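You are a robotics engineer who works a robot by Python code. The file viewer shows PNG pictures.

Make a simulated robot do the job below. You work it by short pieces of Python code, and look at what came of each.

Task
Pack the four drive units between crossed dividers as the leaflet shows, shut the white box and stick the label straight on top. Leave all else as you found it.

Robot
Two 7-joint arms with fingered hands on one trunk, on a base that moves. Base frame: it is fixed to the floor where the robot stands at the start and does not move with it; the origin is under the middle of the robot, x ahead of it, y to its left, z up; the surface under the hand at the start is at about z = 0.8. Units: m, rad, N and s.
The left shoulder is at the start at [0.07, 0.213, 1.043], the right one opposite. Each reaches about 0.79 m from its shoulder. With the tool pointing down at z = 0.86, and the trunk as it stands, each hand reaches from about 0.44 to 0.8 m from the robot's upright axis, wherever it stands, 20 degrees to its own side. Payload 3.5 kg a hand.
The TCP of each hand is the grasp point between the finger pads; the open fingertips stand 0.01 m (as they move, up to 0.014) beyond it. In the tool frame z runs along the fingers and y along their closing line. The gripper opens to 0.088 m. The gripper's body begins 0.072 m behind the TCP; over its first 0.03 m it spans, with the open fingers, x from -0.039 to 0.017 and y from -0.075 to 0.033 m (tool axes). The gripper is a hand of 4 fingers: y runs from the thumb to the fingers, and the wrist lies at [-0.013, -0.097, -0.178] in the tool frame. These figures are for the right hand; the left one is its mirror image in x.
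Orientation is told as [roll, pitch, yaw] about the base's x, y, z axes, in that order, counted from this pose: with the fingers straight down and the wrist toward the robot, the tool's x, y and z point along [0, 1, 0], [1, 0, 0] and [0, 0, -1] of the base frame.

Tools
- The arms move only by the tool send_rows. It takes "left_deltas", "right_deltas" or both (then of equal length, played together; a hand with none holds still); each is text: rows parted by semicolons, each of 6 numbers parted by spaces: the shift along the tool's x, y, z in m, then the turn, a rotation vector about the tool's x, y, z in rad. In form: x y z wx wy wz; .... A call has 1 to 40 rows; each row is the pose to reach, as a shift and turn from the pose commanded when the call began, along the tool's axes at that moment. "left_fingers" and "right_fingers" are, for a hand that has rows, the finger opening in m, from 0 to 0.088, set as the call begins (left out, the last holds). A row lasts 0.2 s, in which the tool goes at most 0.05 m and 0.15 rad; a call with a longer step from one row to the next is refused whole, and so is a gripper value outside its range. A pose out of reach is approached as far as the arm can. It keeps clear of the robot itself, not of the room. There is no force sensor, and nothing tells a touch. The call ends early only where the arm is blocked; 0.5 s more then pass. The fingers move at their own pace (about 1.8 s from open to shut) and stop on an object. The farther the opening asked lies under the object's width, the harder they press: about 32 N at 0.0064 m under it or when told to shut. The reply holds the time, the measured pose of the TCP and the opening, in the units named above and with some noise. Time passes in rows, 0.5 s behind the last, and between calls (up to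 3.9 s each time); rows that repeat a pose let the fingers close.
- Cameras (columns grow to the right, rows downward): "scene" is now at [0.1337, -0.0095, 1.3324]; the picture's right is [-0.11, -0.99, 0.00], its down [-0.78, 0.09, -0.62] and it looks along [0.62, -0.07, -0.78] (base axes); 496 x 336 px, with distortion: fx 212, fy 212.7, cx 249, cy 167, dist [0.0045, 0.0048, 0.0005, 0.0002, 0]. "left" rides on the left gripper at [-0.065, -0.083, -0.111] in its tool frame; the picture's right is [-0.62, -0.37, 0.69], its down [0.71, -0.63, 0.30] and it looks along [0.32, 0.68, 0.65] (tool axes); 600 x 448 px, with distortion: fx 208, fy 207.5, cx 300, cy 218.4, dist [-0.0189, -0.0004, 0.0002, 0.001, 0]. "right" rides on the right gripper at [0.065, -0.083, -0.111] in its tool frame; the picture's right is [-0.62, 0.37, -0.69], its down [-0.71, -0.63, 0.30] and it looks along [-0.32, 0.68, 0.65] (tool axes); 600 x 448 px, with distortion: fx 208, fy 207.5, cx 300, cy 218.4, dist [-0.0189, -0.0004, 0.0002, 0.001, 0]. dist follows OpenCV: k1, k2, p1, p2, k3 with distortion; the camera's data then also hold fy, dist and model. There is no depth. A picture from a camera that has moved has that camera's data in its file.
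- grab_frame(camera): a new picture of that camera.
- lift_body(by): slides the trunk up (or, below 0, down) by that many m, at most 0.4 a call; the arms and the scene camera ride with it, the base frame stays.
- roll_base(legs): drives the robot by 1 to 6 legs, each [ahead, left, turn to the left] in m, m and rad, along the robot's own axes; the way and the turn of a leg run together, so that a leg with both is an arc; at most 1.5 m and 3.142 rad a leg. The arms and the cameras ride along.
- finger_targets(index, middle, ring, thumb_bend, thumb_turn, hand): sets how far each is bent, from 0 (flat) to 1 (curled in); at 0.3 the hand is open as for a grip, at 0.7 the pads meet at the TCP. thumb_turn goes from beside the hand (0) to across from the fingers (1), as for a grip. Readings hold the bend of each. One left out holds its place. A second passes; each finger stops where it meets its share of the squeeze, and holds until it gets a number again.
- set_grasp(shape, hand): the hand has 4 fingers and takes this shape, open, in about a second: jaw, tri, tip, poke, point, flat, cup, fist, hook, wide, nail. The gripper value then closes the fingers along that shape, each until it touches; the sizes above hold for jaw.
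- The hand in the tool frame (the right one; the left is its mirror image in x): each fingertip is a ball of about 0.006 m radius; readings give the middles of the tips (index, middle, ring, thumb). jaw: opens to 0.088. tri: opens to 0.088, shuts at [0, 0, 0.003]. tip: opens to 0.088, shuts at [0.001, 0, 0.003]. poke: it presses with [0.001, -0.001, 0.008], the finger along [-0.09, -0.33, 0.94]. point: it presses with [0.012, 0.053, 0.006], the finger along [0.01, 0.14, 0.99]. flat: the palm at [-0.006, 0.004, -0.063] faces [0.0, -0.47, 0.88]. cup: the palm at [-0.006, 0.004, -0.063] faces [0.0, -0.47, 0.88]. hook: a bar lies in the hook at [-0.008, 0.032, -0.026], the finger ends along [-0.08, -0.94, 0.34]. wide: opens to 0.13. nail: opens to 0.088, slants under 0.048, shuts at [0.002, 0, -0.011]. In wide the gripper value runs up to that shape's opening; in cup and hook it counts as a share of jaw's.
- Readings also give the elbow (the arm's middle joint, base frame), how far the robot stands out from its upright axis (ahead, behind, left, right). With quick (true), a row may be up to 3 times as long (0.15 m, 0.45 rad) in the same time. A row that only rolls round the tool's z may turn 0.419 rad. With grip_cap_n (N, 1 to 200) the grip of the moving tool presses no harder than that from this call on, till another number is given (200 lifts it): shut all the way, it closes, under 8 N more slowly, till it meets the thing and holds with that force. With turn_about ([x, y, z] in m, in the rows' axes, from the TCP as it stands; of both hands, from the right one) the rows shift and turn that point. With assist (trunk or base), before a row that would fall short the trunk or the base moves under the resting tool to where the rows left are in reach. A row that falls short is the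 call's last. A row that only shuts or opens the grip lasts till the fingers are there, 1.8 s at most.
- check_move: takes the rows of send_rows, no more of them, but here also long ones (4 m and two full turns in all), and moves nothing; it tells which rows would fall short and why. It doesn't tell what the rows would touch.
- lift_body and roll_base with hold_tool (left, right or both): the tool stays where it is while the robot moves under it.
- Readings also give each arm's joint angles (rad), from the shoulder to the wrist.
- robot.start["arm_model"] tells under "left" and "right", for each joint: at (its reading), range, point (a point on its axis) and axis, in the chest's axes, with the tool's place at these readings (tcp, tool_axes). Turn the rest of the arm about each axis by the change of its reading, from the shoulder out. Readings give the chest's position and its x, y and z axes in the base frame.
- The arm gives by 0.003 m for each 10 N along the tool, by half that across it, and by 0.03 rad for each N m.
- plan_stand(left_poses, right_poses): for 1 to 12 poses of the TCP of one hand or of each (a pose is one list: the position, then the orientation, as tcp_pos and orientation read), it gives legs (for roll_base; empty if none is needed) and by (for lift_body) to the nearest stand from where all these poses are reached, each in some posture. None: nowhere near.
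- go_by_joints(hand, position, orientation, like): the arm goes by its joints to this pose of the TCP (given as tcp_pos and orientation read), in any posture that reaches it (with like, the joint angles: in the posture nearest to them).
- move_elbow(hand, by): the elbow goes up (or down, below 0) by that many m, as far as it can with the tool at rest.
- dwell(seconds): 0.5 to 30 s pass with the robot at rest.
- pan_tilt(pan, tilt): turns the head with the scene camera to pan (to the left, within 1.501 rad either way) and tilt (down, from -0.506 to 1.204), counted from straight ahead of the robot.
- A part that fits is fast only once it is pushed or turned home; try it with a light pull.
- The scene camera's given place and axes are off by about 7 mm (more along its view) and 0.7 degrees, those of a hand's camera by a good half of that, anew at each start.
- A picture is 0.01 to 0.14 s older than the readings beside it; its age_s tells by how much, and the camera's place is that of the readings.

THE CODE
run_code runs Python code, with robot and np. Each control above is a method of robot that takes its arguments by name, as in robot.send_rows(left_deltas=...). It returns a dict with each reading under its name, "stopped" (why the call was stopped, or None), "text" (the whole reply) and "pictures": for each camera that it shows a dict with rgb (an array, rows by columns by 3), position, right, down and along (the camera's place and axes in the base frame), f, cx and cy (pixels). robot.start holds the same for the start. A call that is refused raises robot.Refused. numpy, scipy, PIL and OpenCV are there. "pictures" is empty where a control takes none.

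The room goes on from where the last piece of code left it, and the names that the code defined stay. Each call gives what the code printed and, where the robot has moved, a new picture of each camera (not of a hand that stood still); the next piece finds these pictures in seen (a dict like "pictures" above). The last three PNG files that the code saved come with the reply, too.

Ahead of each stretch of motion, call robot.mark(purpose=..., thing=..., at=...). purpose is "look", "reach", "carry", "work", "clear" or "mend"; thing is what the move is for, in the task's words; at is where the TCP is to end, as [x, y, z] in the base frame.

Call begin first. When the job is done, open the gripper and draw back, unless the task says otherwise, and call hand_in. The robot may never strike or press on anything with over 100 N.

Request:
begin()

```text
The code runs in /workdir/runs/start0.
clock: 0.0
left_tcp_pos: [0.4298, 0.1861, 0.9173]
left_orientation: [0.001, 0.0, -0.001]
left_finger_gap: 0.0874
left_shape: jaw
left_bend: [0.3, 0.3, 0.3, 0.3, 0.97]
left_fingertips: [[-0.0043, 0.0483, 0.0015], [0.0083, 0.0497, 0.0033], [0.0235, 0.0502, 0.0], [0.0, -0.0502, 0.0]]
left_joint angles: [2.964, 0.073, 0.129, 2.403, 0.145, 0.079, 0.045]
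left_elbow: [0.1496, 0.2295, 1.3282]
right_tcp_pos: [0.4913, -0.2808, 0.8952]
right_orientation: [0.0, 0.002, 0.001]
right_finger_gap: 0.0876
right_shape: jaw
right_bend: [0.3, 0.3, 0.3, 0.3, 0.97]
right_fingertips: [[0.0047, 0.0492, 0.0017], [-0.0089, 0.0501, 0.0034], [-0.0233, 0.0504, -0.0006], [0.0002, -0.0499, 0.0014]]
right_joint angles: [2.744, 0.115, -0.258, 2.142, -0.166, 0.042, -0.237]
right_elbow: [0.2101, -0.2508, 1.3021]
trunk travel left (down, up): [-0.607, 0.233]
robot x, y, heading: [-0.0008, 0.0024, 0.001]
stands out: [0.555, 0.265, 0.282, 0.342]
chest position: [0.0026, -0.0019, 1.0431]
chest axes: [[1.0, 0.0, -0.0024], [0.0, 1.0, 0.0003], [0.0024, -0.0003, 1.0]]
head pan, tilt: [-0.113, 0.895]
at 0 s; pictures: scene, right, left
```

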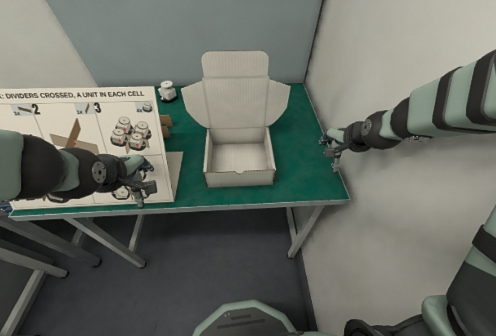

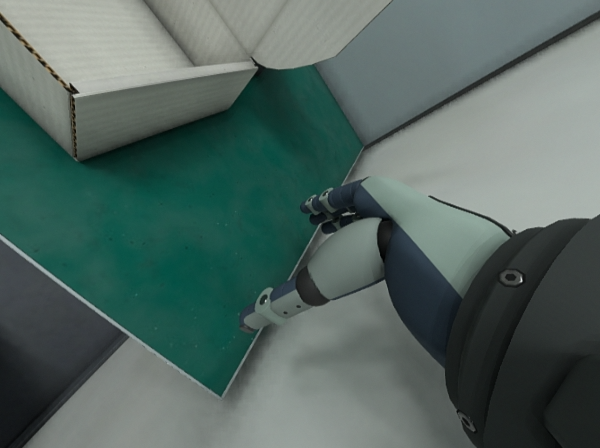

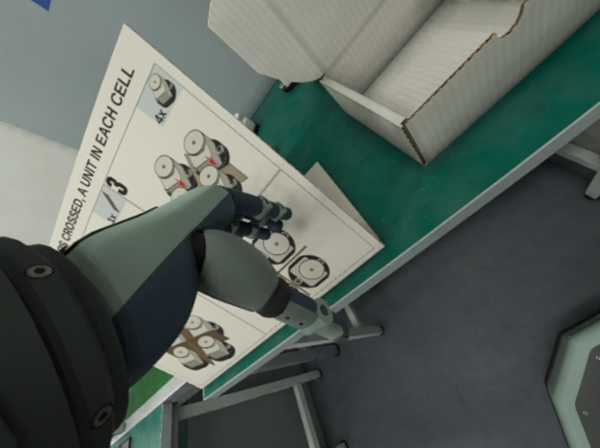

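```python
import time, os
print(robot.start.keys())
for k,v in robot.start.items():
    if k not in('pictures','text'): print(k, v)
from PIL import Image
for k,p in robot.start['pictures'].items():
    print(k,{a:b for a,b in p.items() if a!='rgb'})
p=robot.start['pictures']['scene']
Image.fromarray(p['rgb']).resize((1488,1008),Image.LANCZOS).save('s.png')
print(dir(robot))
```

```text
dict_keys(['stopped', 'text', 'clock', 'left_tcp_pos', 'left_orientation', 'left_finger_gap', 'left_shape', 'left_bend', 'left_fingertips', 'left_joint angles', 'left_elbow', 'right_tcp_pos', 'right_orientation', 'right_finger_gap', 'right_shape', 'right_bend', 'right_fingertips', 'right_joint angles', 'right_elbow', 'trunk travel left (down, up)', 'robot x, y, heading', 'stands out', 'chest position', 'chest axes', 'head pan, tilt', 'pictures', 'arm_model'])
stopped None
clock 0.0
left_tcp_pos [0.4298, 0.1861, 0.9173]
left_orientation [0.001, 0.0, -0.001]
left_finger_gap 0.0874
left_shape jaw
left_bend [0.3, 0.3, 0.3, 0.3, 0.97]
left_fingertips [[-0.0043, 0.0483, 0.0015], [0.0083, 0.0497, 0.0033], [0.0235, 0.0502, 0.0], [0.0, -0.0502, 0.0]]
left_joint angles [2.964, 0.073, 0.129, 2.403, 0.145, 0.079, 0.045]
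left_elbow [0.1496, 0.2295, 1.3282]
right_tcp_pos [0.4913, -0.2808, 0.8952]
right_orientation [0.0, 0.002, 0.001]
right_finger_gap 0.0876
right_shape jaw
right_bend [0.3, 0.3, 0.3, 0.3, 0.97]
right_fingertips [[0.0047, 0.0492, 0.0017], [-0.0089, 0.0501, 0.0034], [-0.0233, 0.0504, -0.0006], [0.0002, -0.0499, 0.0014]]
right_joint angles [2.744, 0.115, -0.258, 2.142, -0.166, 0.042, -0.237]
right_elbow [0.2101, -0.2508, 1.3021]
trunk travel left (down, up) [-0.607, 0.233]
robot x, y, heading [-0.0008, 0.0024, 0.001]
stands out [0.555, 0.265, 0.282, 0.342]
chest position [0.0026, -0.0019, 1.0431]
chest axes [[1.0, 0.0, -0.0024], [0.0, 1.0, 0.0003], [0.0024, -0.0003, 1.0]]
head pan, tilt [-0.113, 0.895]
arm_model {'left': {'at': [2.96392, 0.07383, 0.1295, 2.40367, 0.14556, 0.07889, 0.0459], 'range': [[-1.15192, 2.96706], [-0.40143, 2.56563], [-2.56563, 2.56563], [0.03491, 2.51327], [-1.46608, 1.46608], [-2.00713, 2.00713], [-3.00197, 3.00197]], 'point': [[0.0675, 0.1457, 0.0003], [0.0675, 0.2132, 0.0003], [0.0829, 0.2198, 0.0872], [0.1471, 0.2313, 0.2853], [0.2887, 0.1987, 0.1155], [0.3278, 0.1989, 0.0547], [0.361, 0.1989, 0.0109]], 'axis': [[0.0, -1.0, 0.0003], [-0.9847, 0.0001, 0.1744], [-0.1739, -0.0741, -0.982], [0.1144, 0.9889, -0.0949], [0.8406, -0.0455, 0.5397], [-0.0364, -0.999, -0.0275], [-0.6049, 0.0002, 0.7963]], 'slides': [False, False, False, False, False, False, False], 'tcp': [0.4253, 0.1863, -0.1227], 'tool_axes': [[-0.0001, 1.0, -0.0003], [1.0, 0.0001, 0.0039], [0.0039, -0.0003, -1.0]]}, 'right': {'at': [2.74313, 0.11589, -0.25831, 2.14222, -0.16581, 0.04171, -0.23684], 'range': [[-1.15192, 2.96706], [-0.40143, 2.56563], [-2.56563, 2.56563], [0.03491, 2.51327], [-1.46608, 1.46608], [-2.00713, 2.00713], [-3.00197, 3.00197]], 'point': [[0.0675, -0.1451, 0.0004],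 [0.0675, -0.2126, 0.0004], [0.1014, -0.2228, 0.0815], [0.206, -0.254, 0.2593], [0.3473, -0.2942, 0.0909], [0.3887, -0.2936, 0.0316], [0.4219, -0.2936, -0.0122]], 'axis': [[0.0, -1.0, 0.0003], [0.9226, -0.0001, -0.3857], [0.3831, -0.1153, 0.9165], [0.2789, 0.9603, 0.0043], [-0.7985, 0.2343, -0.5545], [-0.187, -0.9721, -0.1415], [0.605, -0.0005, -0.7962]], 'slides': [False, False, False, False, False, False, False], 'tcp': [0.4863, -0.2811, -0.1459], 'tool_axes': [[0.0002, 1.0, -0.0004], [1.0, -0.0002, 0.004], [0.004, -0.0004, -1.0]]}}
scene {'position': array([ 0.1337, -0.0095,  1.3324]), 'right': array([-0.113 , -0.9936,  0.    ]), 'down': array([-0.7765,  0.0883, -0.6239]), 'along': array([ 0.6199, -0.0704, -0.7815]), 'f': 212.0, 'cx': 249.0, 'cy': 167.0, 'fy': 212.7, 'dist': array([0.0045, 0.0048, 0.0005, 0.0002, 0.    ]), 'model': 'radial', 'age_s': 0.133}
right {'position': array([ 0.408 , -0.2143,  1.0067]), 'right': array([ 0.3682, -0.6219,  0.6911]), 'down': array([-0.6325, -0.7124, -0.304 ]), 'along': array([ 0.6815, -0.3252, -0.6557]), 'f': 208.0, 'cx': 300.0, 'cy': 218.4, 'fy': 207.5, 'dist': array([-0.0189, -0.0004,  0.0002,  0.001 ,  0.    ]), 'model': 'radial', 'age_s': 0.129}
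left {'position': array([0.3472, 0.1222, 1.0294]), 'right': array([-0.3685, -0.6192, -0.6935]), 'down': array([-0.6301,  0.7148, -0.3034]), 'along': array([ 0.6836,  0.3251, -0.6535]), 'f': 208.0, 'cx': 300.0, 'cy': 218.4, 'fy': 207.5, 'dist': array([-0.0189, -0.0004,  0.0002,  0.001 ,  0.    ]), 'model': 'radial', 'age_s': 0.133}
['Refused', '__class__', '__delattr__', '__dict__', '__dir__', '__doc__', '__eq__', '__firstlineno__', '__format__', '__ge__', '__getattr__', '__getattribute__', '__getstate__', '__gt__', '__hash__', '__init__', '__init_subclass__', '__le__', '__lt__', '__module__', '__ne__', '__new__', '__reduce__', '__reduce_ex__', '__repr__', '__setattr__', '__sizeof__', '__static_attributes__', '__str__', '__subclasshook__', '__weakref__', '_answer', '_n', 'start']
at 0 s; pictures: s.png
```

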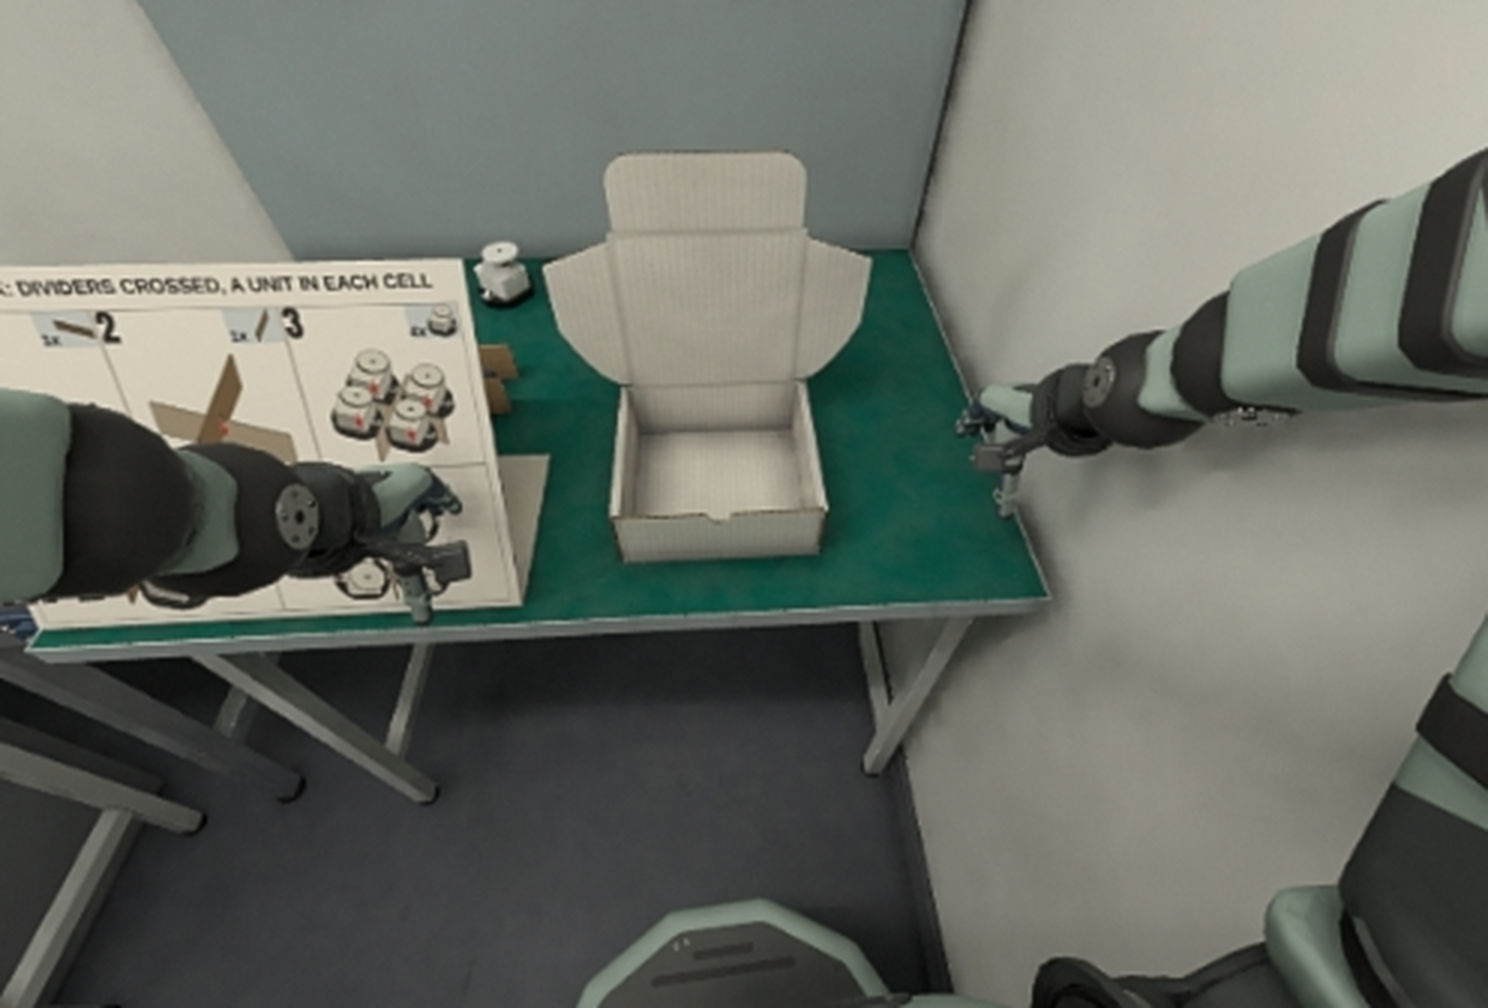

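```python
import cv2
from scipy.spatial.transform import Rotation as Rot
np.set_printoptions(precision=4,suppress=True,linewidth=160)
def Kd(p):
    return np.array([[p['f'],0,p['cx']],[0,p.get('fy',p['f']),p['cy']],[0,0,1.]]), np.array(p.get('dist',np.zeros(5)),float)
def camR(p):
    return np.stack([p['right'],p['down'],p['along']],1)
def ray(p,u,v):
    K,d=Kd(p)
    q=cv2.undistortPoints(np.array([[[u,v]]],float),K,d)[0,0]
    r=camR(p)@np.array([q[0],q[1],1.]); return r/np.linalg.norm(r)
def onz(p,u,v,z):
    r=ray(p,u,v); o=np.array(p['position']); return o+r*(z-o[2])/r[2]
def onplane(p,u,v,p0,n):
    r=ray(p,u,v); o=np.array(p['position']); n=np.array(n,float); return o+r*((np.array(p0)-o)@n)/(r@n)
def proj(p,P):
    K,d=Kd(p); P=np.atleast_2d(np.array(P,float))
    Q=(P-np.array(p['position']))@camR(p)
    uv,_=cv2.projectPoints(Q,np.zeros(3),np.zeros(3),K,d); return uv[:,0]
def tri(obs):
    A=np.zeros((3,3));b=np.zeros(3)
    for p,u,v in obs:
        r=ray(p,u,v);M=np.eye(3)-np.outer(r,r);A+=M;b+=M@np.array(p['position'])
    X=np.linalg.solve(A,b)
    return X,[round(float(np.linalg.norm(np.cross(X-np.array(p['position']),ray(p,u,v)))),4) for p,u,v in obs]
def crop(p,x0,y0,x1,y1,s=4,name='c.png',grid=10,pts=None,lines=None,gain=1.0):
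    rgb=p['rgb'] if isinstance(p,dict) else p
    if gain!=1: rgb=np.clip(rgb*gain,0,255).astype(np.uint8)
    im=cv2.resize(np.ascontiguousarray(rgb[y0:y1,x0:x1]),None,fx=s,fy=s,interpolation=cv2.INTER_CUBIC)
    T=lambda u,v:(int(round((u-x0+.5)*s-.5)),int(round((v-y0+.5)*s-.5)))
    if grid:
        for x in range((x0//grid+1)*grid,x1,grid):
            X=T(x,0)[0]; cv2.line(im,(X,0),(X,7),(255,255,0),1)
            if (x//grid)%2==0: cv2.putText(im,str(x),(X-12,20),0,.4,(255,0,0),1)
        for y in range((y0//grid+1)*grid,y1,grid):
            Y=T(0,y)[1]; cv2.line(im,(0,Y),(7,Y),(255,255,0),1)
            if (y//grid)%2==0: cv2.putText(im,str(y),(9,Y+4),0,.4,(255,0,0),1)
    if pts is not None:
        for u,v in proj(p,pts): cv2.circle(im,T(u,v),3,(255,0,255),-1)
    if lines is not None:
        for L in lines:
            uv=proj(p,L)
            for a,b in zip(uv[:-1],uv[1:]): cv2.line(im,T(*a),T(*b),(255,0,255),1)
    Image.fromarray(im).save(name)
P0=robot.start['pictures']
crop(P0['left'],0,0,600,448,2,'l.png',20)
crop(P0['right'],0,0,600,448,2,'r.png',20)
crop(P0['scene'],130,30,370,230,5,'s.png')
```

```text
at 0 s; pictures: l.png, r.png, s.png
```

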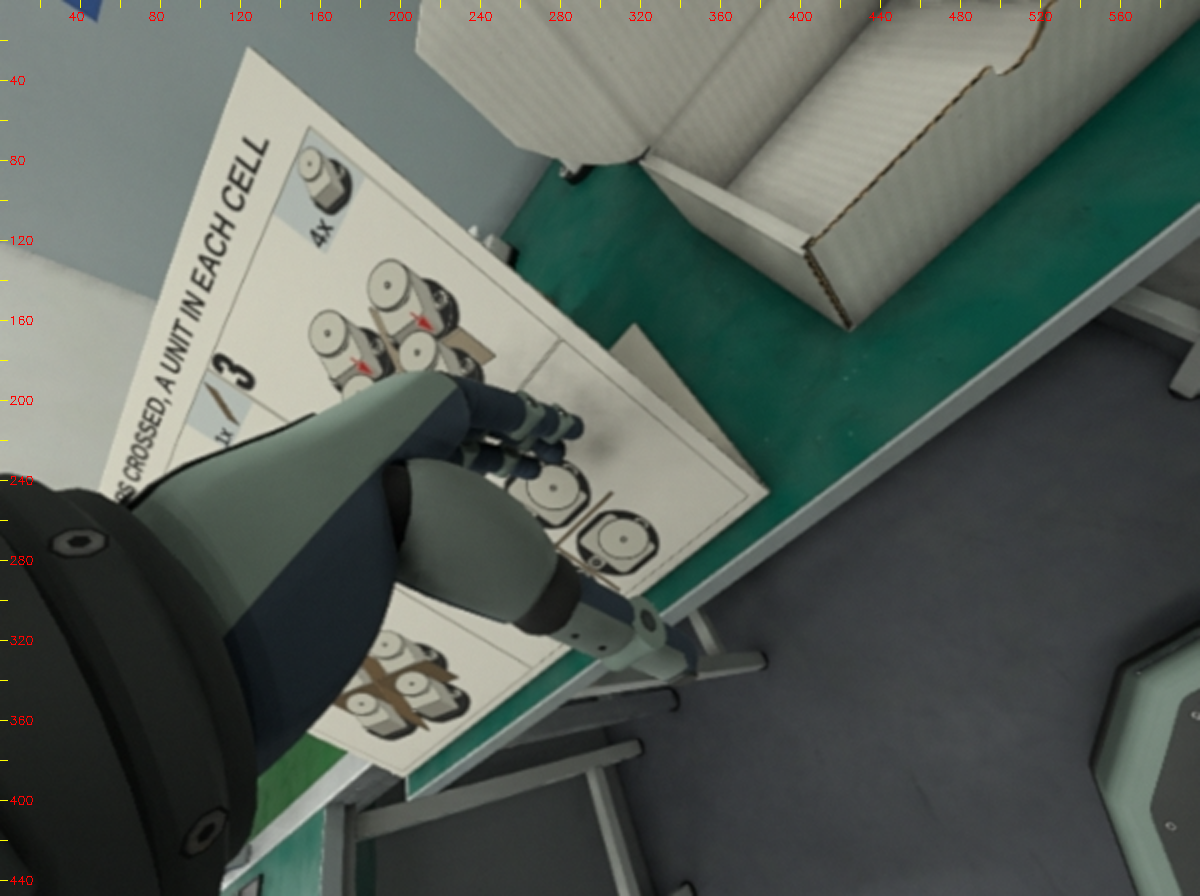

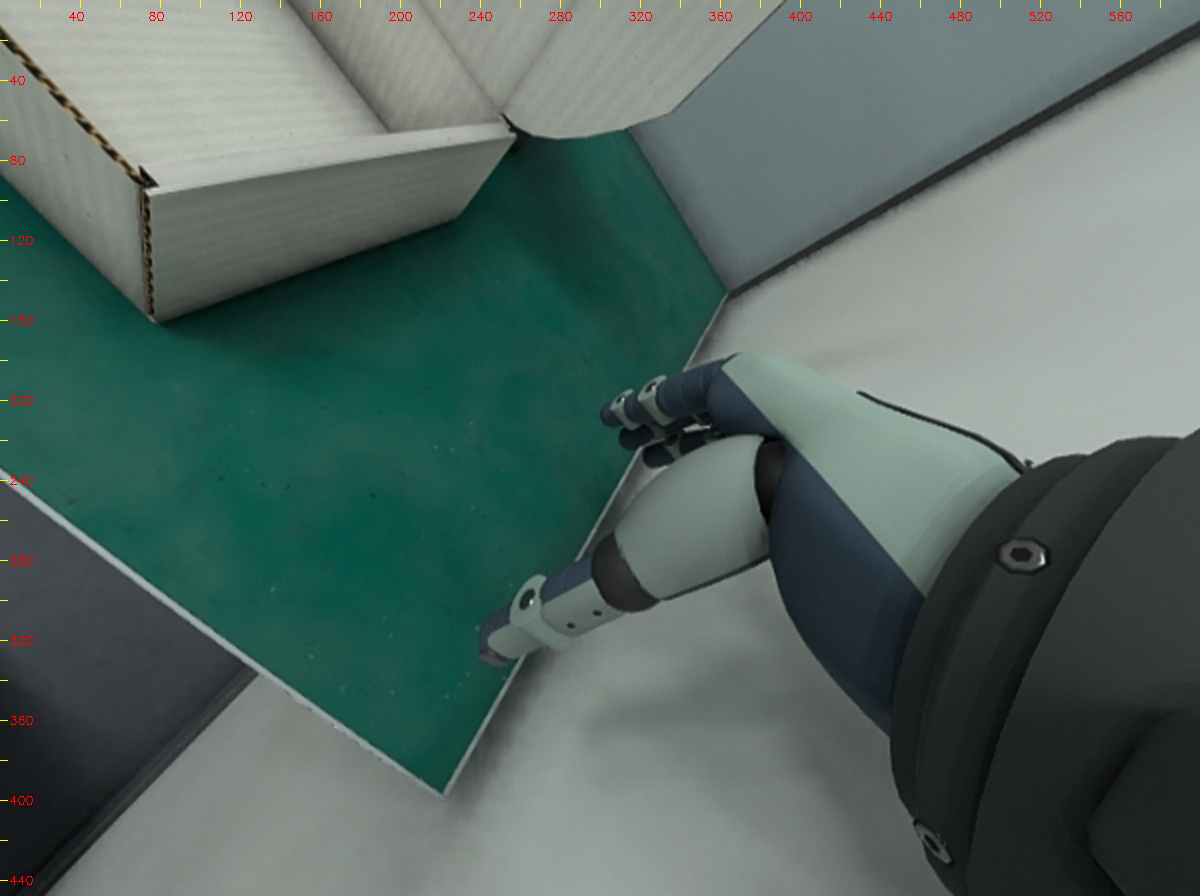

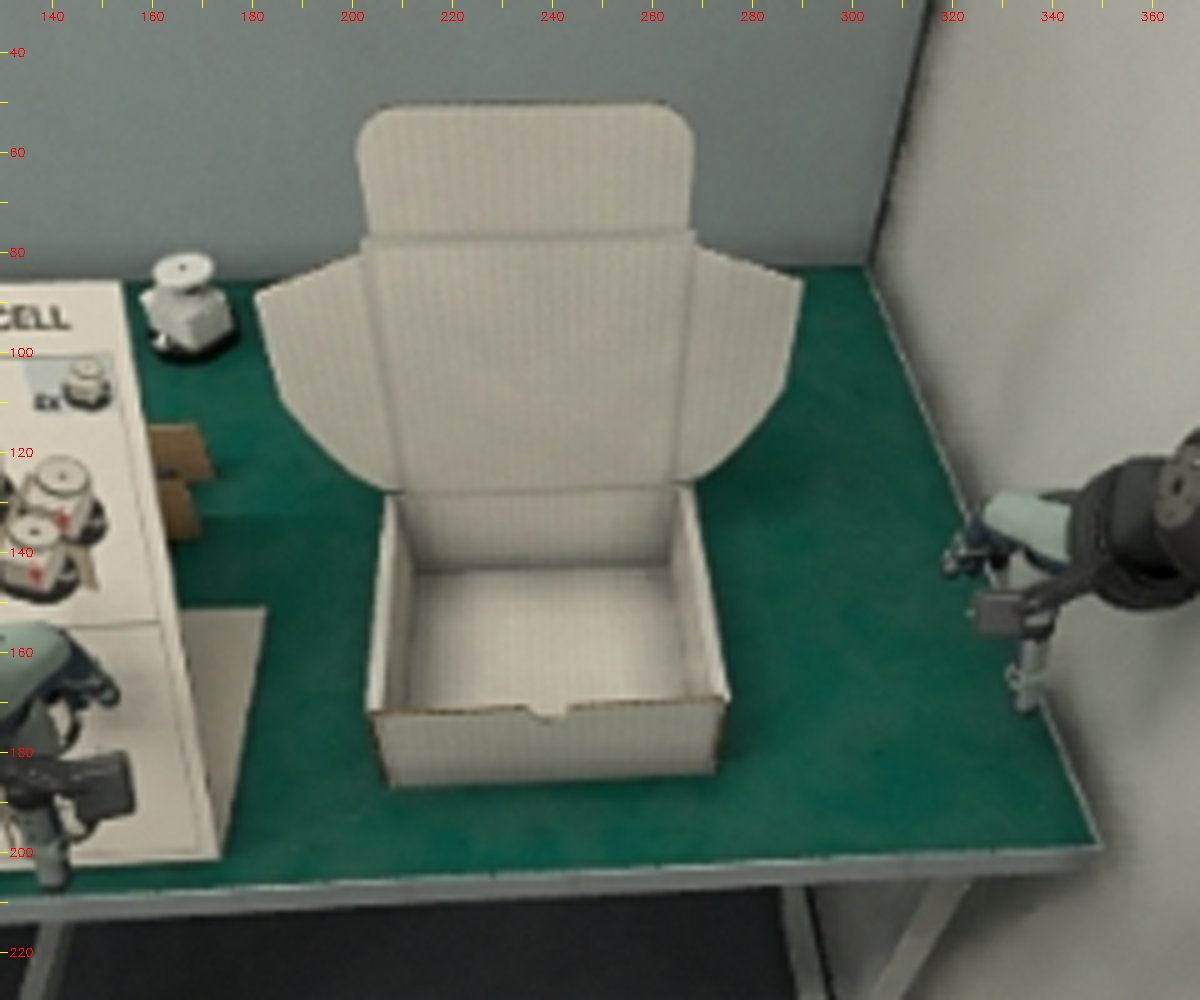

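```python
S,L,R=P0['scene'],P0['left'],P0['right']
print('table FR',tri([(S,349.3,198.5),(R,221,397)]))
print('table BR',tri([(S,302.5,82.5),(R,363,146)]))
print('box FR bot',tri([(S,272.8,183.8),(R,77,160)]))
print('box FR top',tri([(S,275,169),(R,73,95)]))
print('box BR top',tri([(S,268.3,126),(R,257,62)]))
print('box FL bot',tri([(S,207.3,186.7),(L,425,164)]))
print('box FL top',tri([(S,203,172),(L,402,124)]))
print('box BL top',tri([(S,206.5,128),(L,320,78)]))
print('leaf BR',tri([(S,173.5,201),(L,384,245.5)]))
print('leaf TR',tri([(S,153.7,86),(L,123.5,23)]))
print('leaf foot',tri([(S,182.5,151),(L,317,161.5)]))
print('wingL tip',tri([(S,180.5,88),(L,208,25)]))
for nm,(u,v) in dict(leafBL=(13,209),tabFL=(9,216),unit=(168,97),divA=(172.5,125),divB=(170,137)).items():
    print(nm,onz(S,u,v,0.8))
```

```text
table FR (array([ 0.4055, -0.3288,  0.8084]), [0.003, 0.003])
table BR (array([ 1.0538, -0.3781,  0.7886]), [0.0051, 0.0051])
box FR bot (array([ 0.4829, -0.1231,  0.7966]), [0.0026, 0.0026])
box FR top (array([ 0.4831, -0.1224,  0.8686]), [0.0026, 0.0026])
box BR top (array([ 0.6603, -0.133 ,  0.8743]), [0.0004, 0.0004])
box FL bot (array([0.4805, 0.0718, 0.8203]), [0.001, 0.001])
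box FL top (array([0.4793, 0.0717, 0.8895]), [0.0022, 0.0022])
box BL top (array([0.652 , 0.0623, 0.8878]), [0.0042, 0.0042])
leaf BR (array([0.4331, 0.1553, 0.8421]), [0.0012, 0.0012])
leaf TR (array([0.5984, 0.1519, 1.0699]), [0.0032, 0.0032])
leaf foot (array([0.6293, 0.1513, 0.8187]), [0.0036, 0.0036])
wingL tip (array([0.6658, 0.1094, 1.0205]), [0.0043, 0.0043])
leafBL [0.4836 0.6033 0.8   ]
tabFL [0.4626 0.6017 0.8   ]
unit [0.9822 0.2491 0.8   ]
divA [0.792  0.2093 0.8   ]
divB [0.726 0.211 0.8  ]
at 0 s; pictures: none, as the robot has not moved
```

```python
robot.mark(purpose="look",thing="leaflet",at=[0.43,0.186,0.917])
r=robot.pan_tilt(pan=0.5,tilt=0.7)
print(r['text'])
S1=r['pictures']['scene']
crop(S1,0,0,496,336,3,'s.png',20)
```

```text
clock: 1.4
left_tcp_pos: [0.4296, 0.1864, 0.9172]
left_orientation: [0.001, 0.0, -0.001]
left_finger_gap: 0.0874
left_shape: jaw
left_bend: [0.3, 0.3, 0.3, 0.3, 0.97]
left_fingertips: [[-0.0043, 0.0483, 0.0015], [0.0083, 0.0497, 0.0033], [0.0235, 0.0502, 0.0], [0.0, -0.0502, 0.0]]
left_joint angles: [2.964, 0.073, 0.129, 2.403, 0.145, 0.079, 0.045]
left_elbow: [0.1496, 0.2295, 1.3282]
right_tcp_pos: [0.4913, -0.2809, 0.8954]
right_orientation: [0.0, 0.002, 0.001]
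right_finger_gap: 0.0876
right_shape: jaw
right_bend: [0.3, 0.3, 0.3, 0.3, 0.97]
right_fingertips: [[0.0047, 0.0492, 0.0017], [-0.0089, 0.0501, 0.0034], [-0.0233, 0.0504, -0.0006], [0.0002, -0.0499, 0.0014]]
right_joint angles: [2.744, 0.117, -0.258, 2.142, -0.166, 0.038, -0.237]
right_elbow: [0.2101, -0.2508, 1.3021]
trunk travel left (down, up): [-0.607, 0.233]
robot x, y, heading: [-0.0008, 0.0024, 0.001]
stands out: [0.555, 0.265, 0.282, 0.342]
chest position: [0.0026, -0.0019, 1.0431]
chest axes: [[1.0, 0.0, -0.0024], [0.0, 1.0, 0.0003], [0.0024, -0.0003, 1.0]]
head pan, tilt: [0.501, 0.698]
Traceback (most recent call last):
  File "code4", line 5, in <module>
    S1=r['pictures']['scene']
       ~~~~~~~~~~~~~^^^^^^^^^
KeyError: 'scene'
at 1 s; pictures: scene
```

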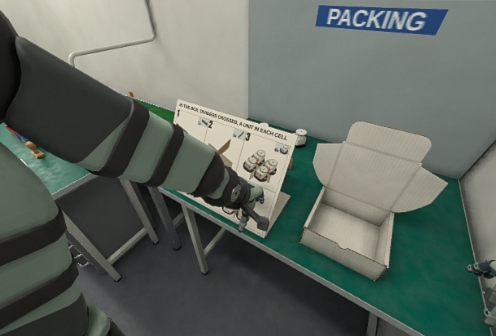

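```python
S1=seen['scene']
def grab(cam,n=1):
    ps=[robot.grab_frame(camera=cam) for _ in range(n)]
    ps=[x['pictures'][cam] for x in ps]
    p=dict(ps[-1]); p['rgb']=np.mean([x['rgb'] for x in ps],0).round().astype(np.uint8)
    return p
S1=grab('scene',4)
print({a:b for a,b in S1.items() if a!='rgb'})
crop(S1,140,80,320,250,7,'s.png',10)
```

```text
{'position': array([0.1334, 0.0434, 1.3493]), 'right': array([ 0.4798, -0.8774, -0.0014]), 'down': array([-0.5661, -0.3083, -0.7645]), 'along': array([ 0.6703,  0.3676, -0.6446]), 'f': 212.0, 'cx': 249.0, 'cy': 167.0, 'fy': 212.7, 'dist': array([0.0045, 0.0048, 0.0005, 0.0002, 0.    ]), 'model': 'radial', 'age_s': 0.104}
at 1 s; pictures: s.png
```

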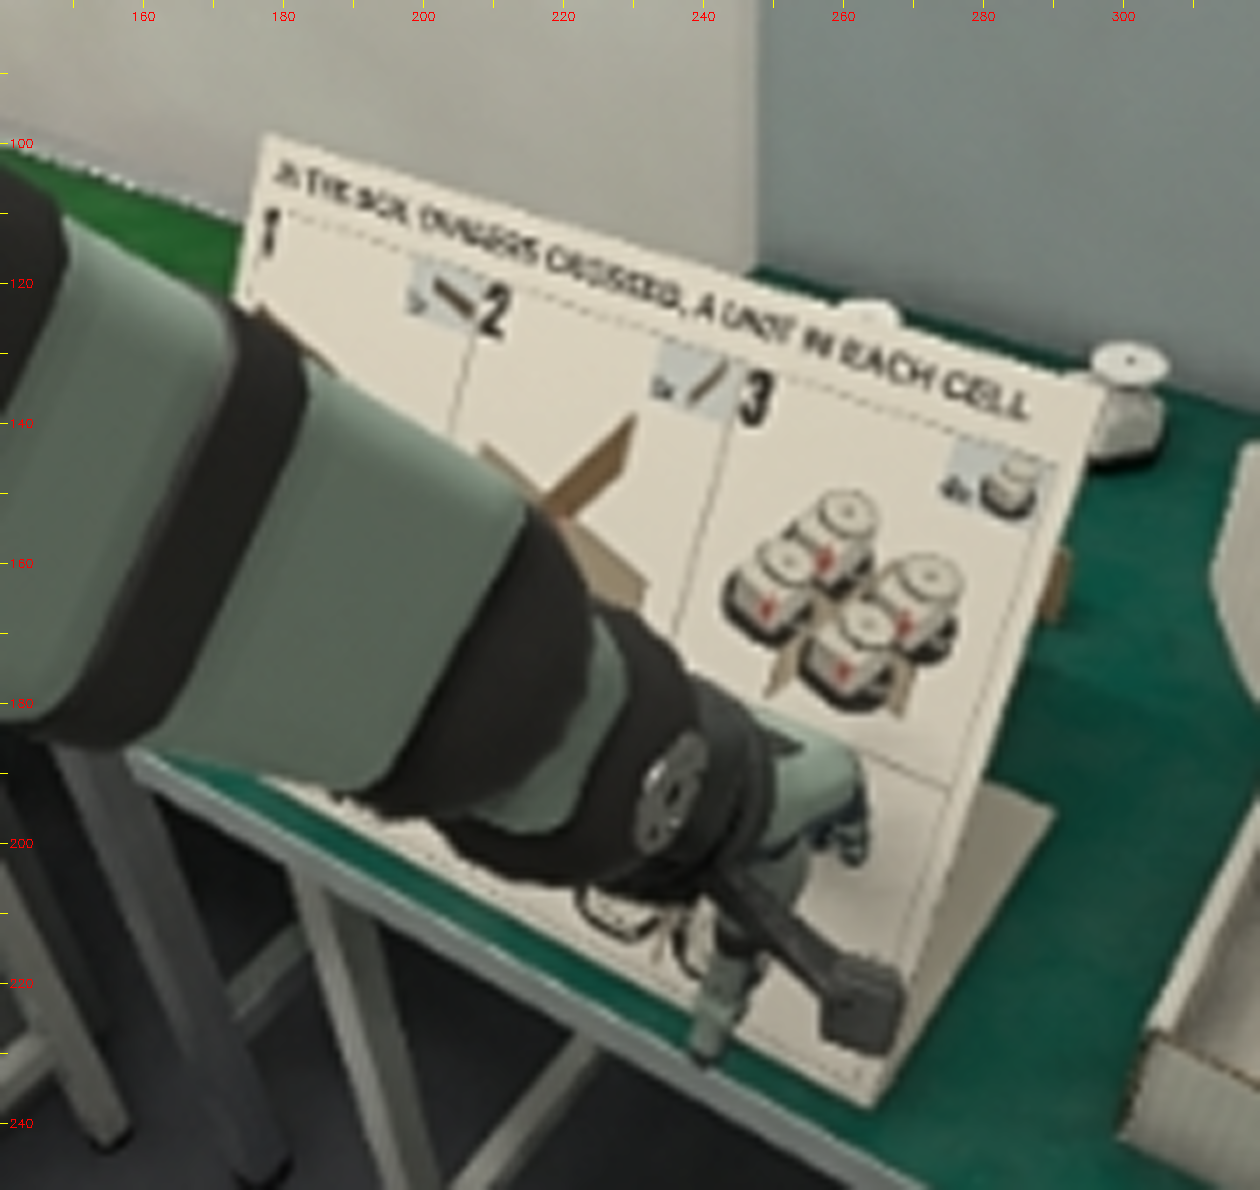

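```python
robot.mark(purpose="look",thing="parts behind the leaflet",at=[0.43,0.186,1.14])
r=robot.lift_body(by=0.225)
print(r['text'])
S2=grab('scene',4);L2=grab('left',2);R2=grab('right',2)
crop(S2,130,110,400,336,5,'s.png',10)
crop(L2,0,0,600,448,2,'l.png',20)
```

```text
clock: 4.7
left_tcp_pos: [0.4286, 0.1861, 1.1421]
left_orientation: [0.001, 0.0, -0.001]
left_finger_gap: 0.0874
left_shape: jaw
left_bend: [0.3, 0.3, 0.3, 0.3, 0.97]
left_fingertips: [[-0.0043, 0.0483, 0.0015], [0.0083, 0.0497, 0.0033], [0.0235, 0.0502, 0.0], [0.0, -0.0502, 0.0]]
left_joint angles: [2.967, 0.075, 0.131, 2.405, 0.148, 0.075, 0.045]
left_elbow: [0.1495, 0.2297, 1.5509]
right_tcp_pos: [0.4908, -0.2826, 1.1194]
right_orientation: [0.0, 0.002, 0.001]
right_finger_gap: 0.0876
right_shape: jaw
right_bend: [0.3, 0.3, 0.3, 0.3, 0.97]
right_fingertips: [[0.0047, 0.0492, 0.0017], [-0.0089, 0.0501, 0.0034], [-0.0233, 0.0504, -0.0006], [0.0002, -0.0499, 0.0014]]
right_joint angles: [2.747, 0.119, -0.257, 2.142, -0.162, 0.037, -0.237]
right_elbow: [0.2067, -0.2536, 1.5275]
trunk travel left (down, up): [-0.832, 0.008]
robot x, y, heading: [-0.0008, 0.0024, 0.001]
stands out: [0.555, 0.265, 0.283, 0.342]
chest position: [0.0033, -0.001, 1.2674]
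chest axes: [[1.0, 0.0, -0.0025], [0.0, 1.0, 0.0002], [0.0025, -0.0002, 1.0]]
head pan, tilt: [0.501, 0.698]
at 5 s; pictures: scene, right, left, s.png, l.png
```

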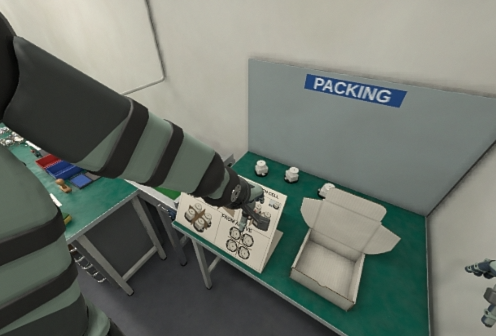

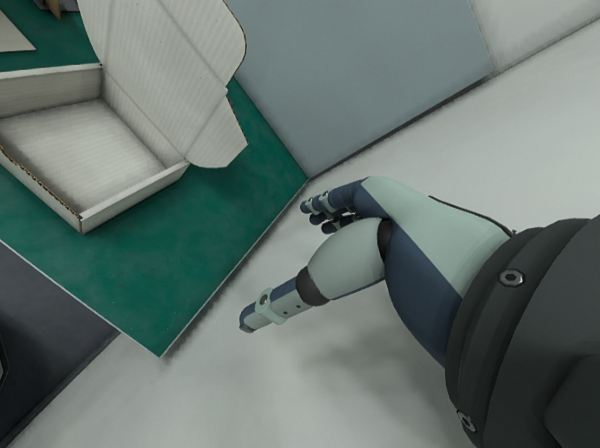

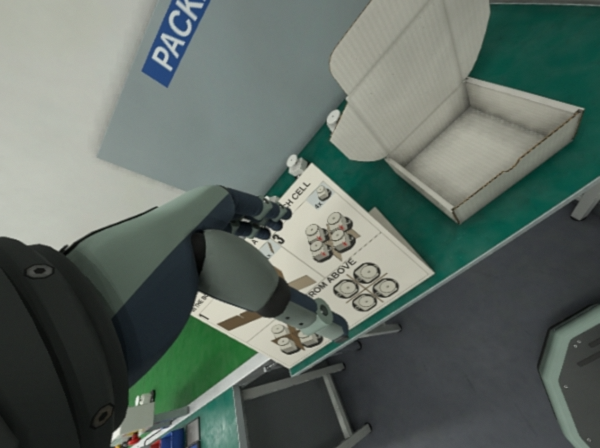

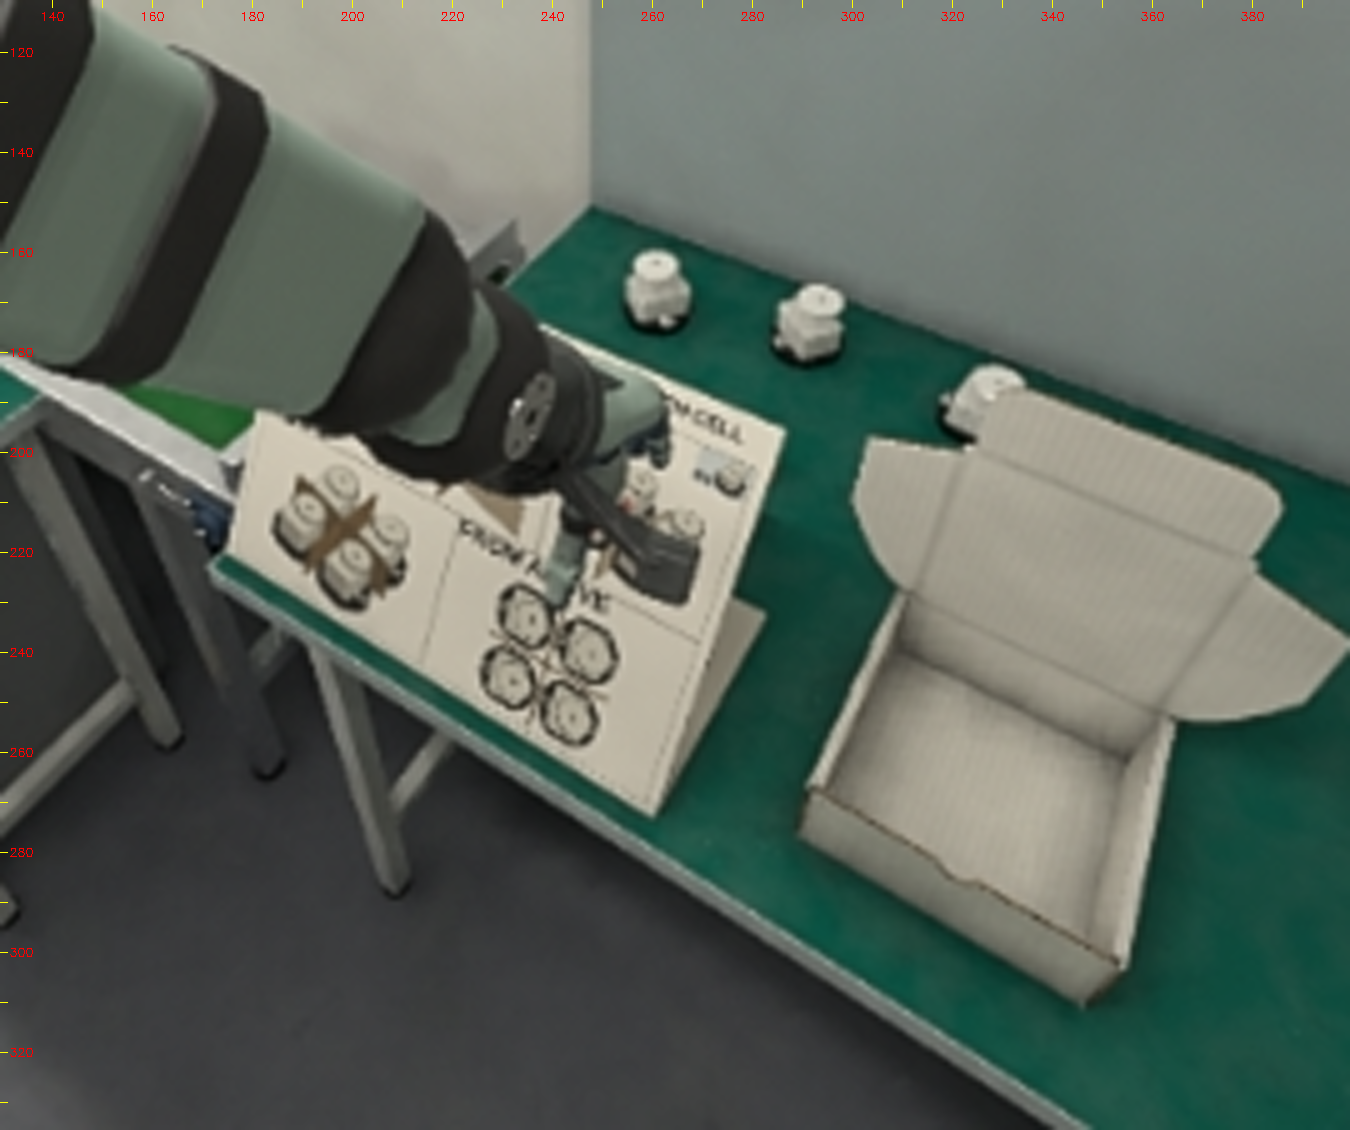

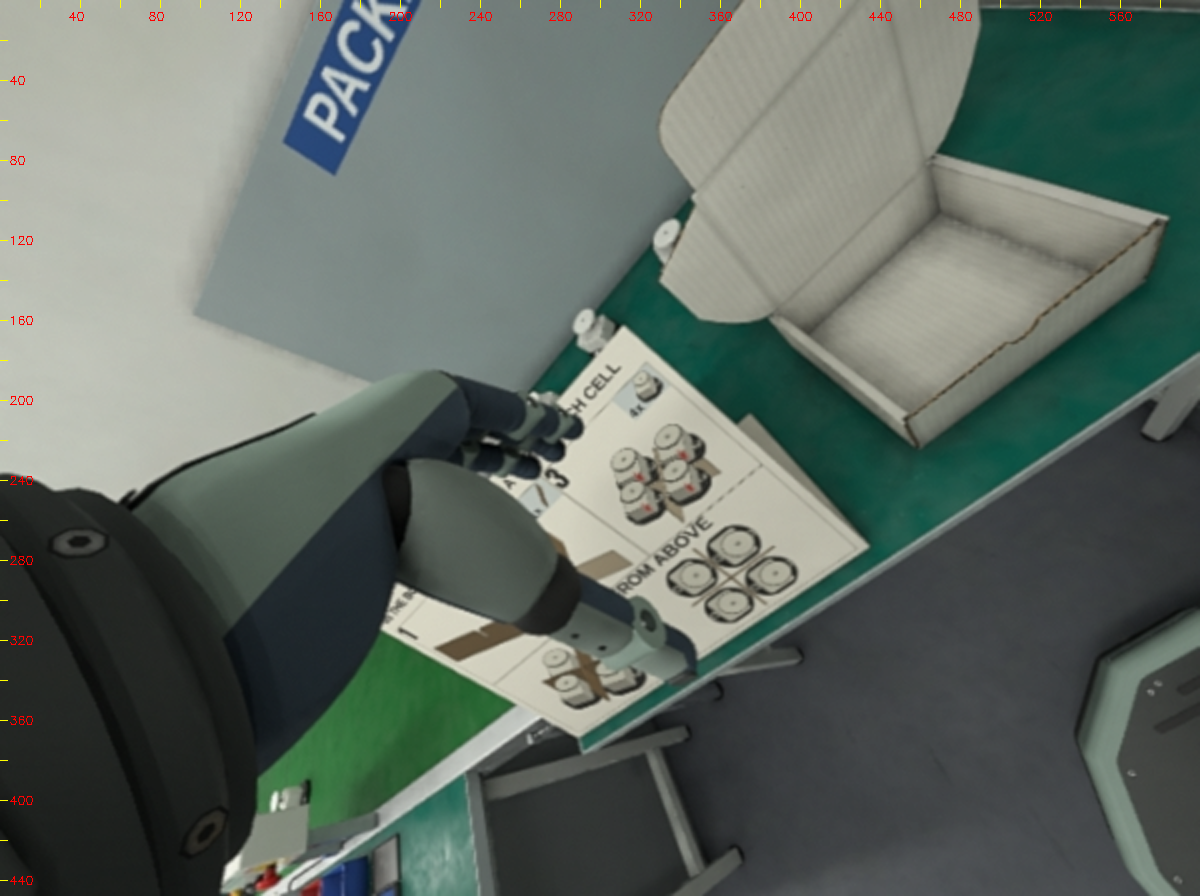

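```python
crop(R2,0,0,120,90,9,'r.png',10,gain=1.4)
crop(L2,230,140,450,380,5,'l.png',10)
crop(S2,240,150,350,215,11,'s.png',10)
for nm,(u,v) in dict(u1=(261,172),u2=(291,178),u3=(325,193),BL=(248,151),FL=(172,223)).items():
    print(nm,onz(S2,u,v,0.8))
print('leaf TR',tri([(S2,286.5,195.5),(S1,297.5,135.5),(S,153.7,86)]),tri([(L,123.5,23),(L2,311,162.5)]))
print('leaf BR',tri([(S2,260,273),(S1,264,237.5),(S,173.5,201)]),tri([(L,384,245.5),(L2,434.5,273)]))
print('leaf foot',tri([(S2,282.5,233),(S1,290,195.5),(S,182.5,151)]),tri([(L,317,161.5),(L2,374.5,207)]))
print('box FL bot',tri([(S2,289.3,276),(S,207.3,186.7)]),tri([(L,425,164),(L2,459,223.5)]))
print('box FR bot',tri([(S2,346.5,310.5),(S,272.8,183.8)]),tri([(R,77,160),(R2,83,233)]))
print('table FR',tri([(R,221,397),(R2,161,357)]))
print('table BR',tri([(R,363,146),(R2,307,179)]))
```

```text
u1 [0.9321 0.4059 0.8   ]
u2 [0.9654 0.2444 0.8   ]
u3 [0.9433 0.06   0.8   ]
BL [1.0696 0.5634 0.8   ]
FL [0.4518 0.5967 0.8   ]
leaf TR (array([0.5924, 0.1562, 1.0701]), [0.0028, 0.0028, 0.0043]) (array([0.6004, 0.1499, 1.0691]), [0.0008, 0.0008])
leaf BR (array([0.4383, 0.1637, 0.8242]), [0.0037, 0.0025, 0.0046]) (array([0.4524, 0.1623, 0.8021]), [0.0009, 0.0009])
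leaf foot (array([0.6168, 0.1532, 0.8289]), [0.0032, 0.0035, 0.0053]) (array([0.6443, 0.1516, 0.804 ]), [0.0013, 0.0013])
box FL bot (array([0.4749, 0.0727, 0.8281]), [0.0026, 0.0026]) (array([0.4911, 0.0688, 0.8023]), [0.0011, 0.0011])
box FR bot (array([ 0.4577, -0.1111,  0.8389]), [0.0023, 0.0023]) (array([ 0.4811, -0.1267,  0.7987]), [0.0018, 0.0018])
table FR (array([ 0.407 , -0.3451,  0.7872]), [0.0019, 0.0019])
table BR (array([ 1.0166, -0.3728,  0.8032]), [0.0002, 0.0002])
at 5 s; pictures: r.png, l.png, s.png
```

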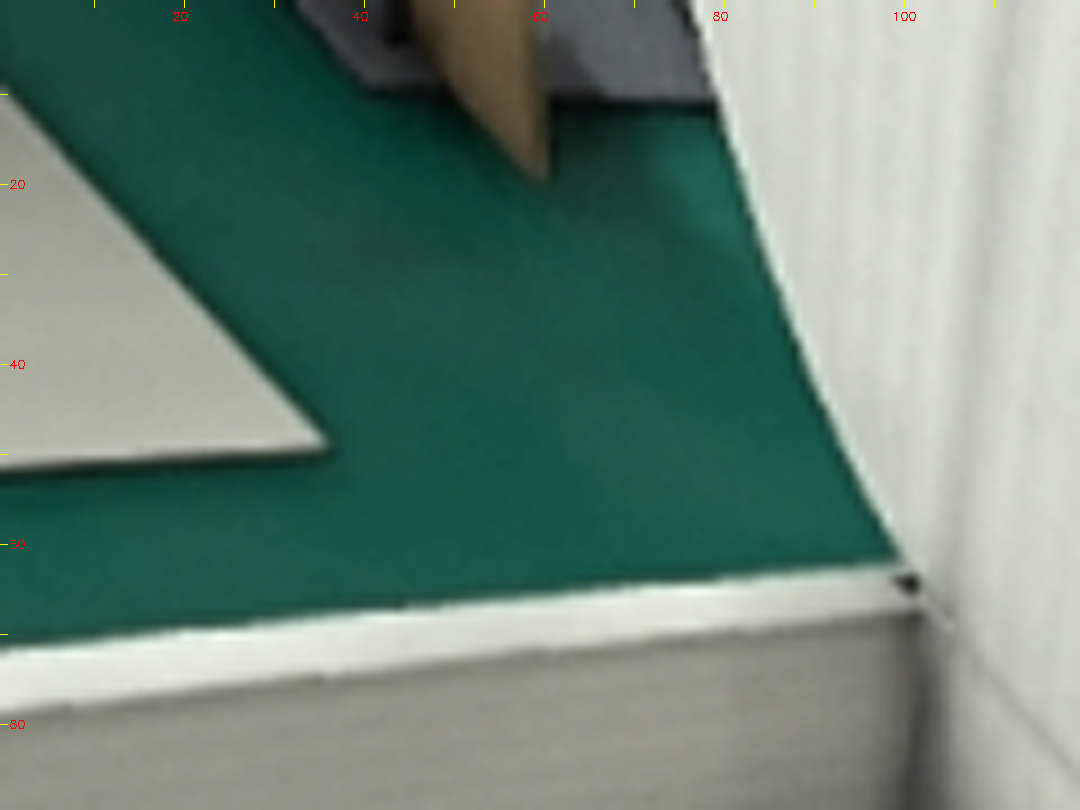

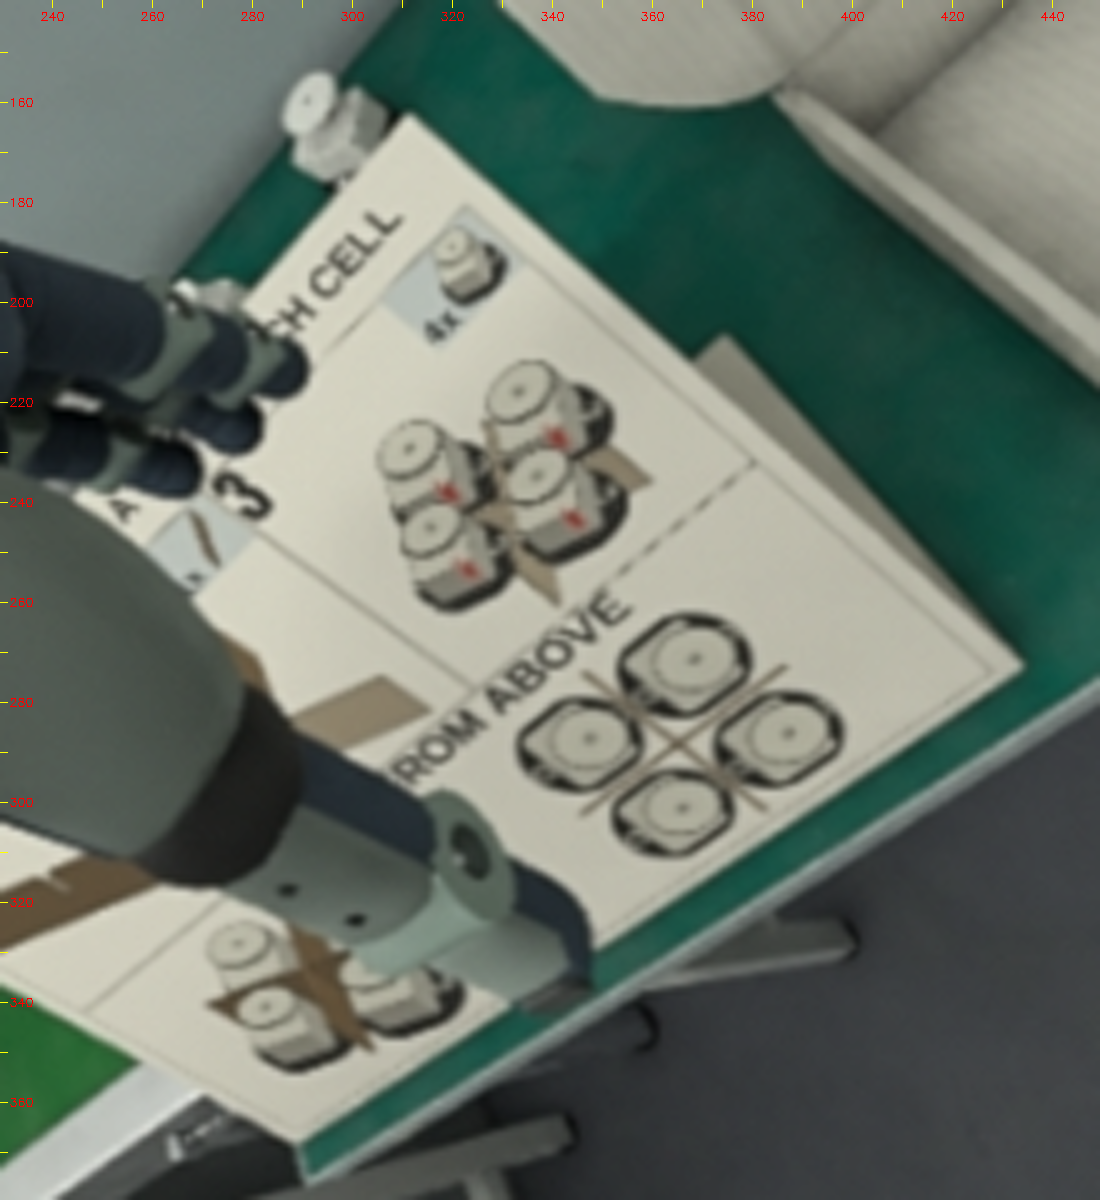

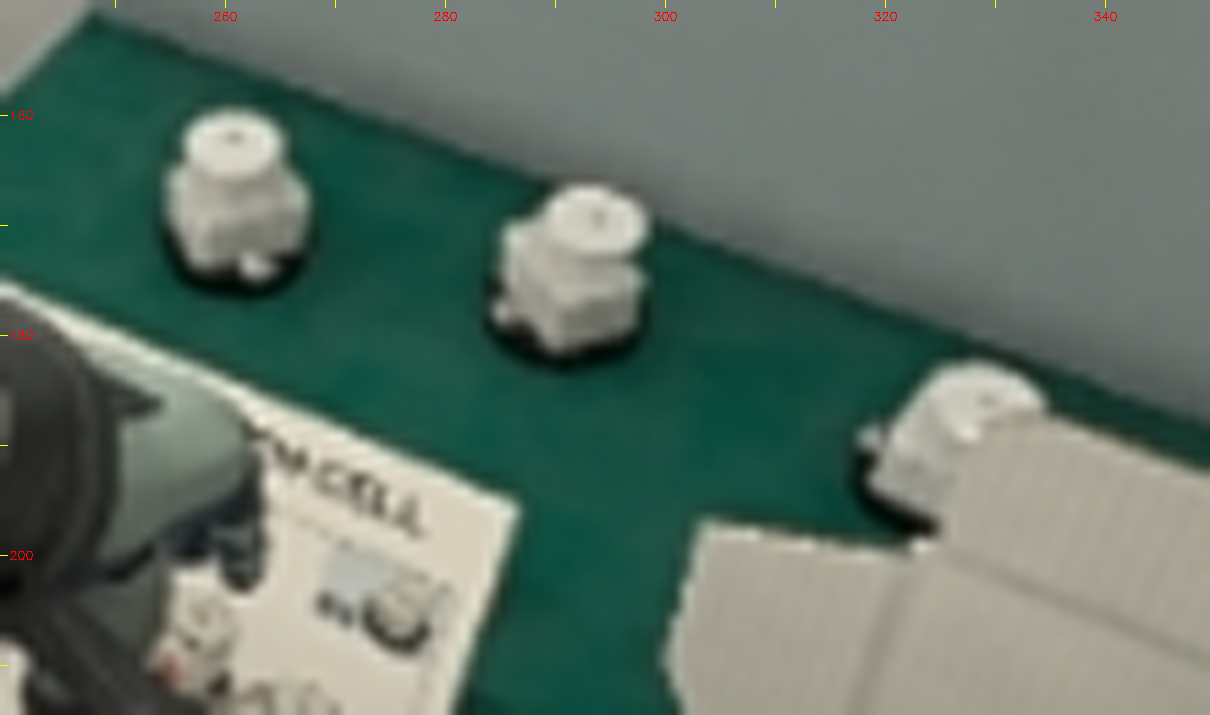

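```python
def rectify(p,o,ex,ey,w,h,res,name=None,gain=1):
    # o: top-left corner; ex,ey unit vectors for picture right/down
    xs=np.arange(0,w,res);ys=np.arange(0,h,res)
    X,Y=np.meshgrid(xs,ys)
    P=np.array(o)+X[...,None]*np.array(ex)+Y[...,None]*np.array(ey)
    K,d=Kd(p);Q=(P-np.array(p['position']))@camR(p)
    x=Q[...,0]/Q[...,2];y=Q[...,1]/Q[...,2];r2=x*x+y*y
    k=1+d[0]*r2+d[1]*r2*r2
    xd=x*k+2*d[2]*x*y+d[3]*(r2+2*x*x);yd=y*k+d[2]*(r2+2*y*y)+2*d[3]*x*y
    u=(K[0,0]*xd+K[0,2]).astype(np.float32);v=(K[1,1]*yd+K[1,2]).astype(np.float32)
    u[(Q[...,2]<=0)|(r2>6)]=-10
    im=cv2.remap(p['rgb'],u,v,cv2.INTER_CUBIC)
    if gain!=1: im=np.clip(im*gain,0,255).astype(np.uint8)
    if name: Image.fromarray(im).save(name)
    return im
TR=np.array([0.6004,0.1499,1.0691]);BR=np.array([0.4524,0.1623,0.8021])
BL=onz(L2,290,368.5,0.802);print(BL)
ex=(BR-BL)/np.linalg.norm(BR-BL);ey=(BR-TR)/np.linalg.norm(BR-TR);W=np.linalg.norm(BR-BL);H=np.linalg.norm(BR-TR);print(W,H,ex,ey)
a=rectify(L2,TR-ex*W,ex,ey,W,H,0.0004,'a.png');b=rectify(L,TR-ex*W,ex,ey,W,H,0.0004,'b.png');c=rectify(S,TR-ex*W,ex,ey,W,H+0.03,0.0004,'c.png')
```

```text
[0.4769 0.5925 0.802 ]
0.43085611791905387 0.3055270200816942 [-0.0569 -0.9984  0.0002] [-0.4844  0.0406 -0.8739]
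at 5 s; pictures: a.png, b.png, c.png
```

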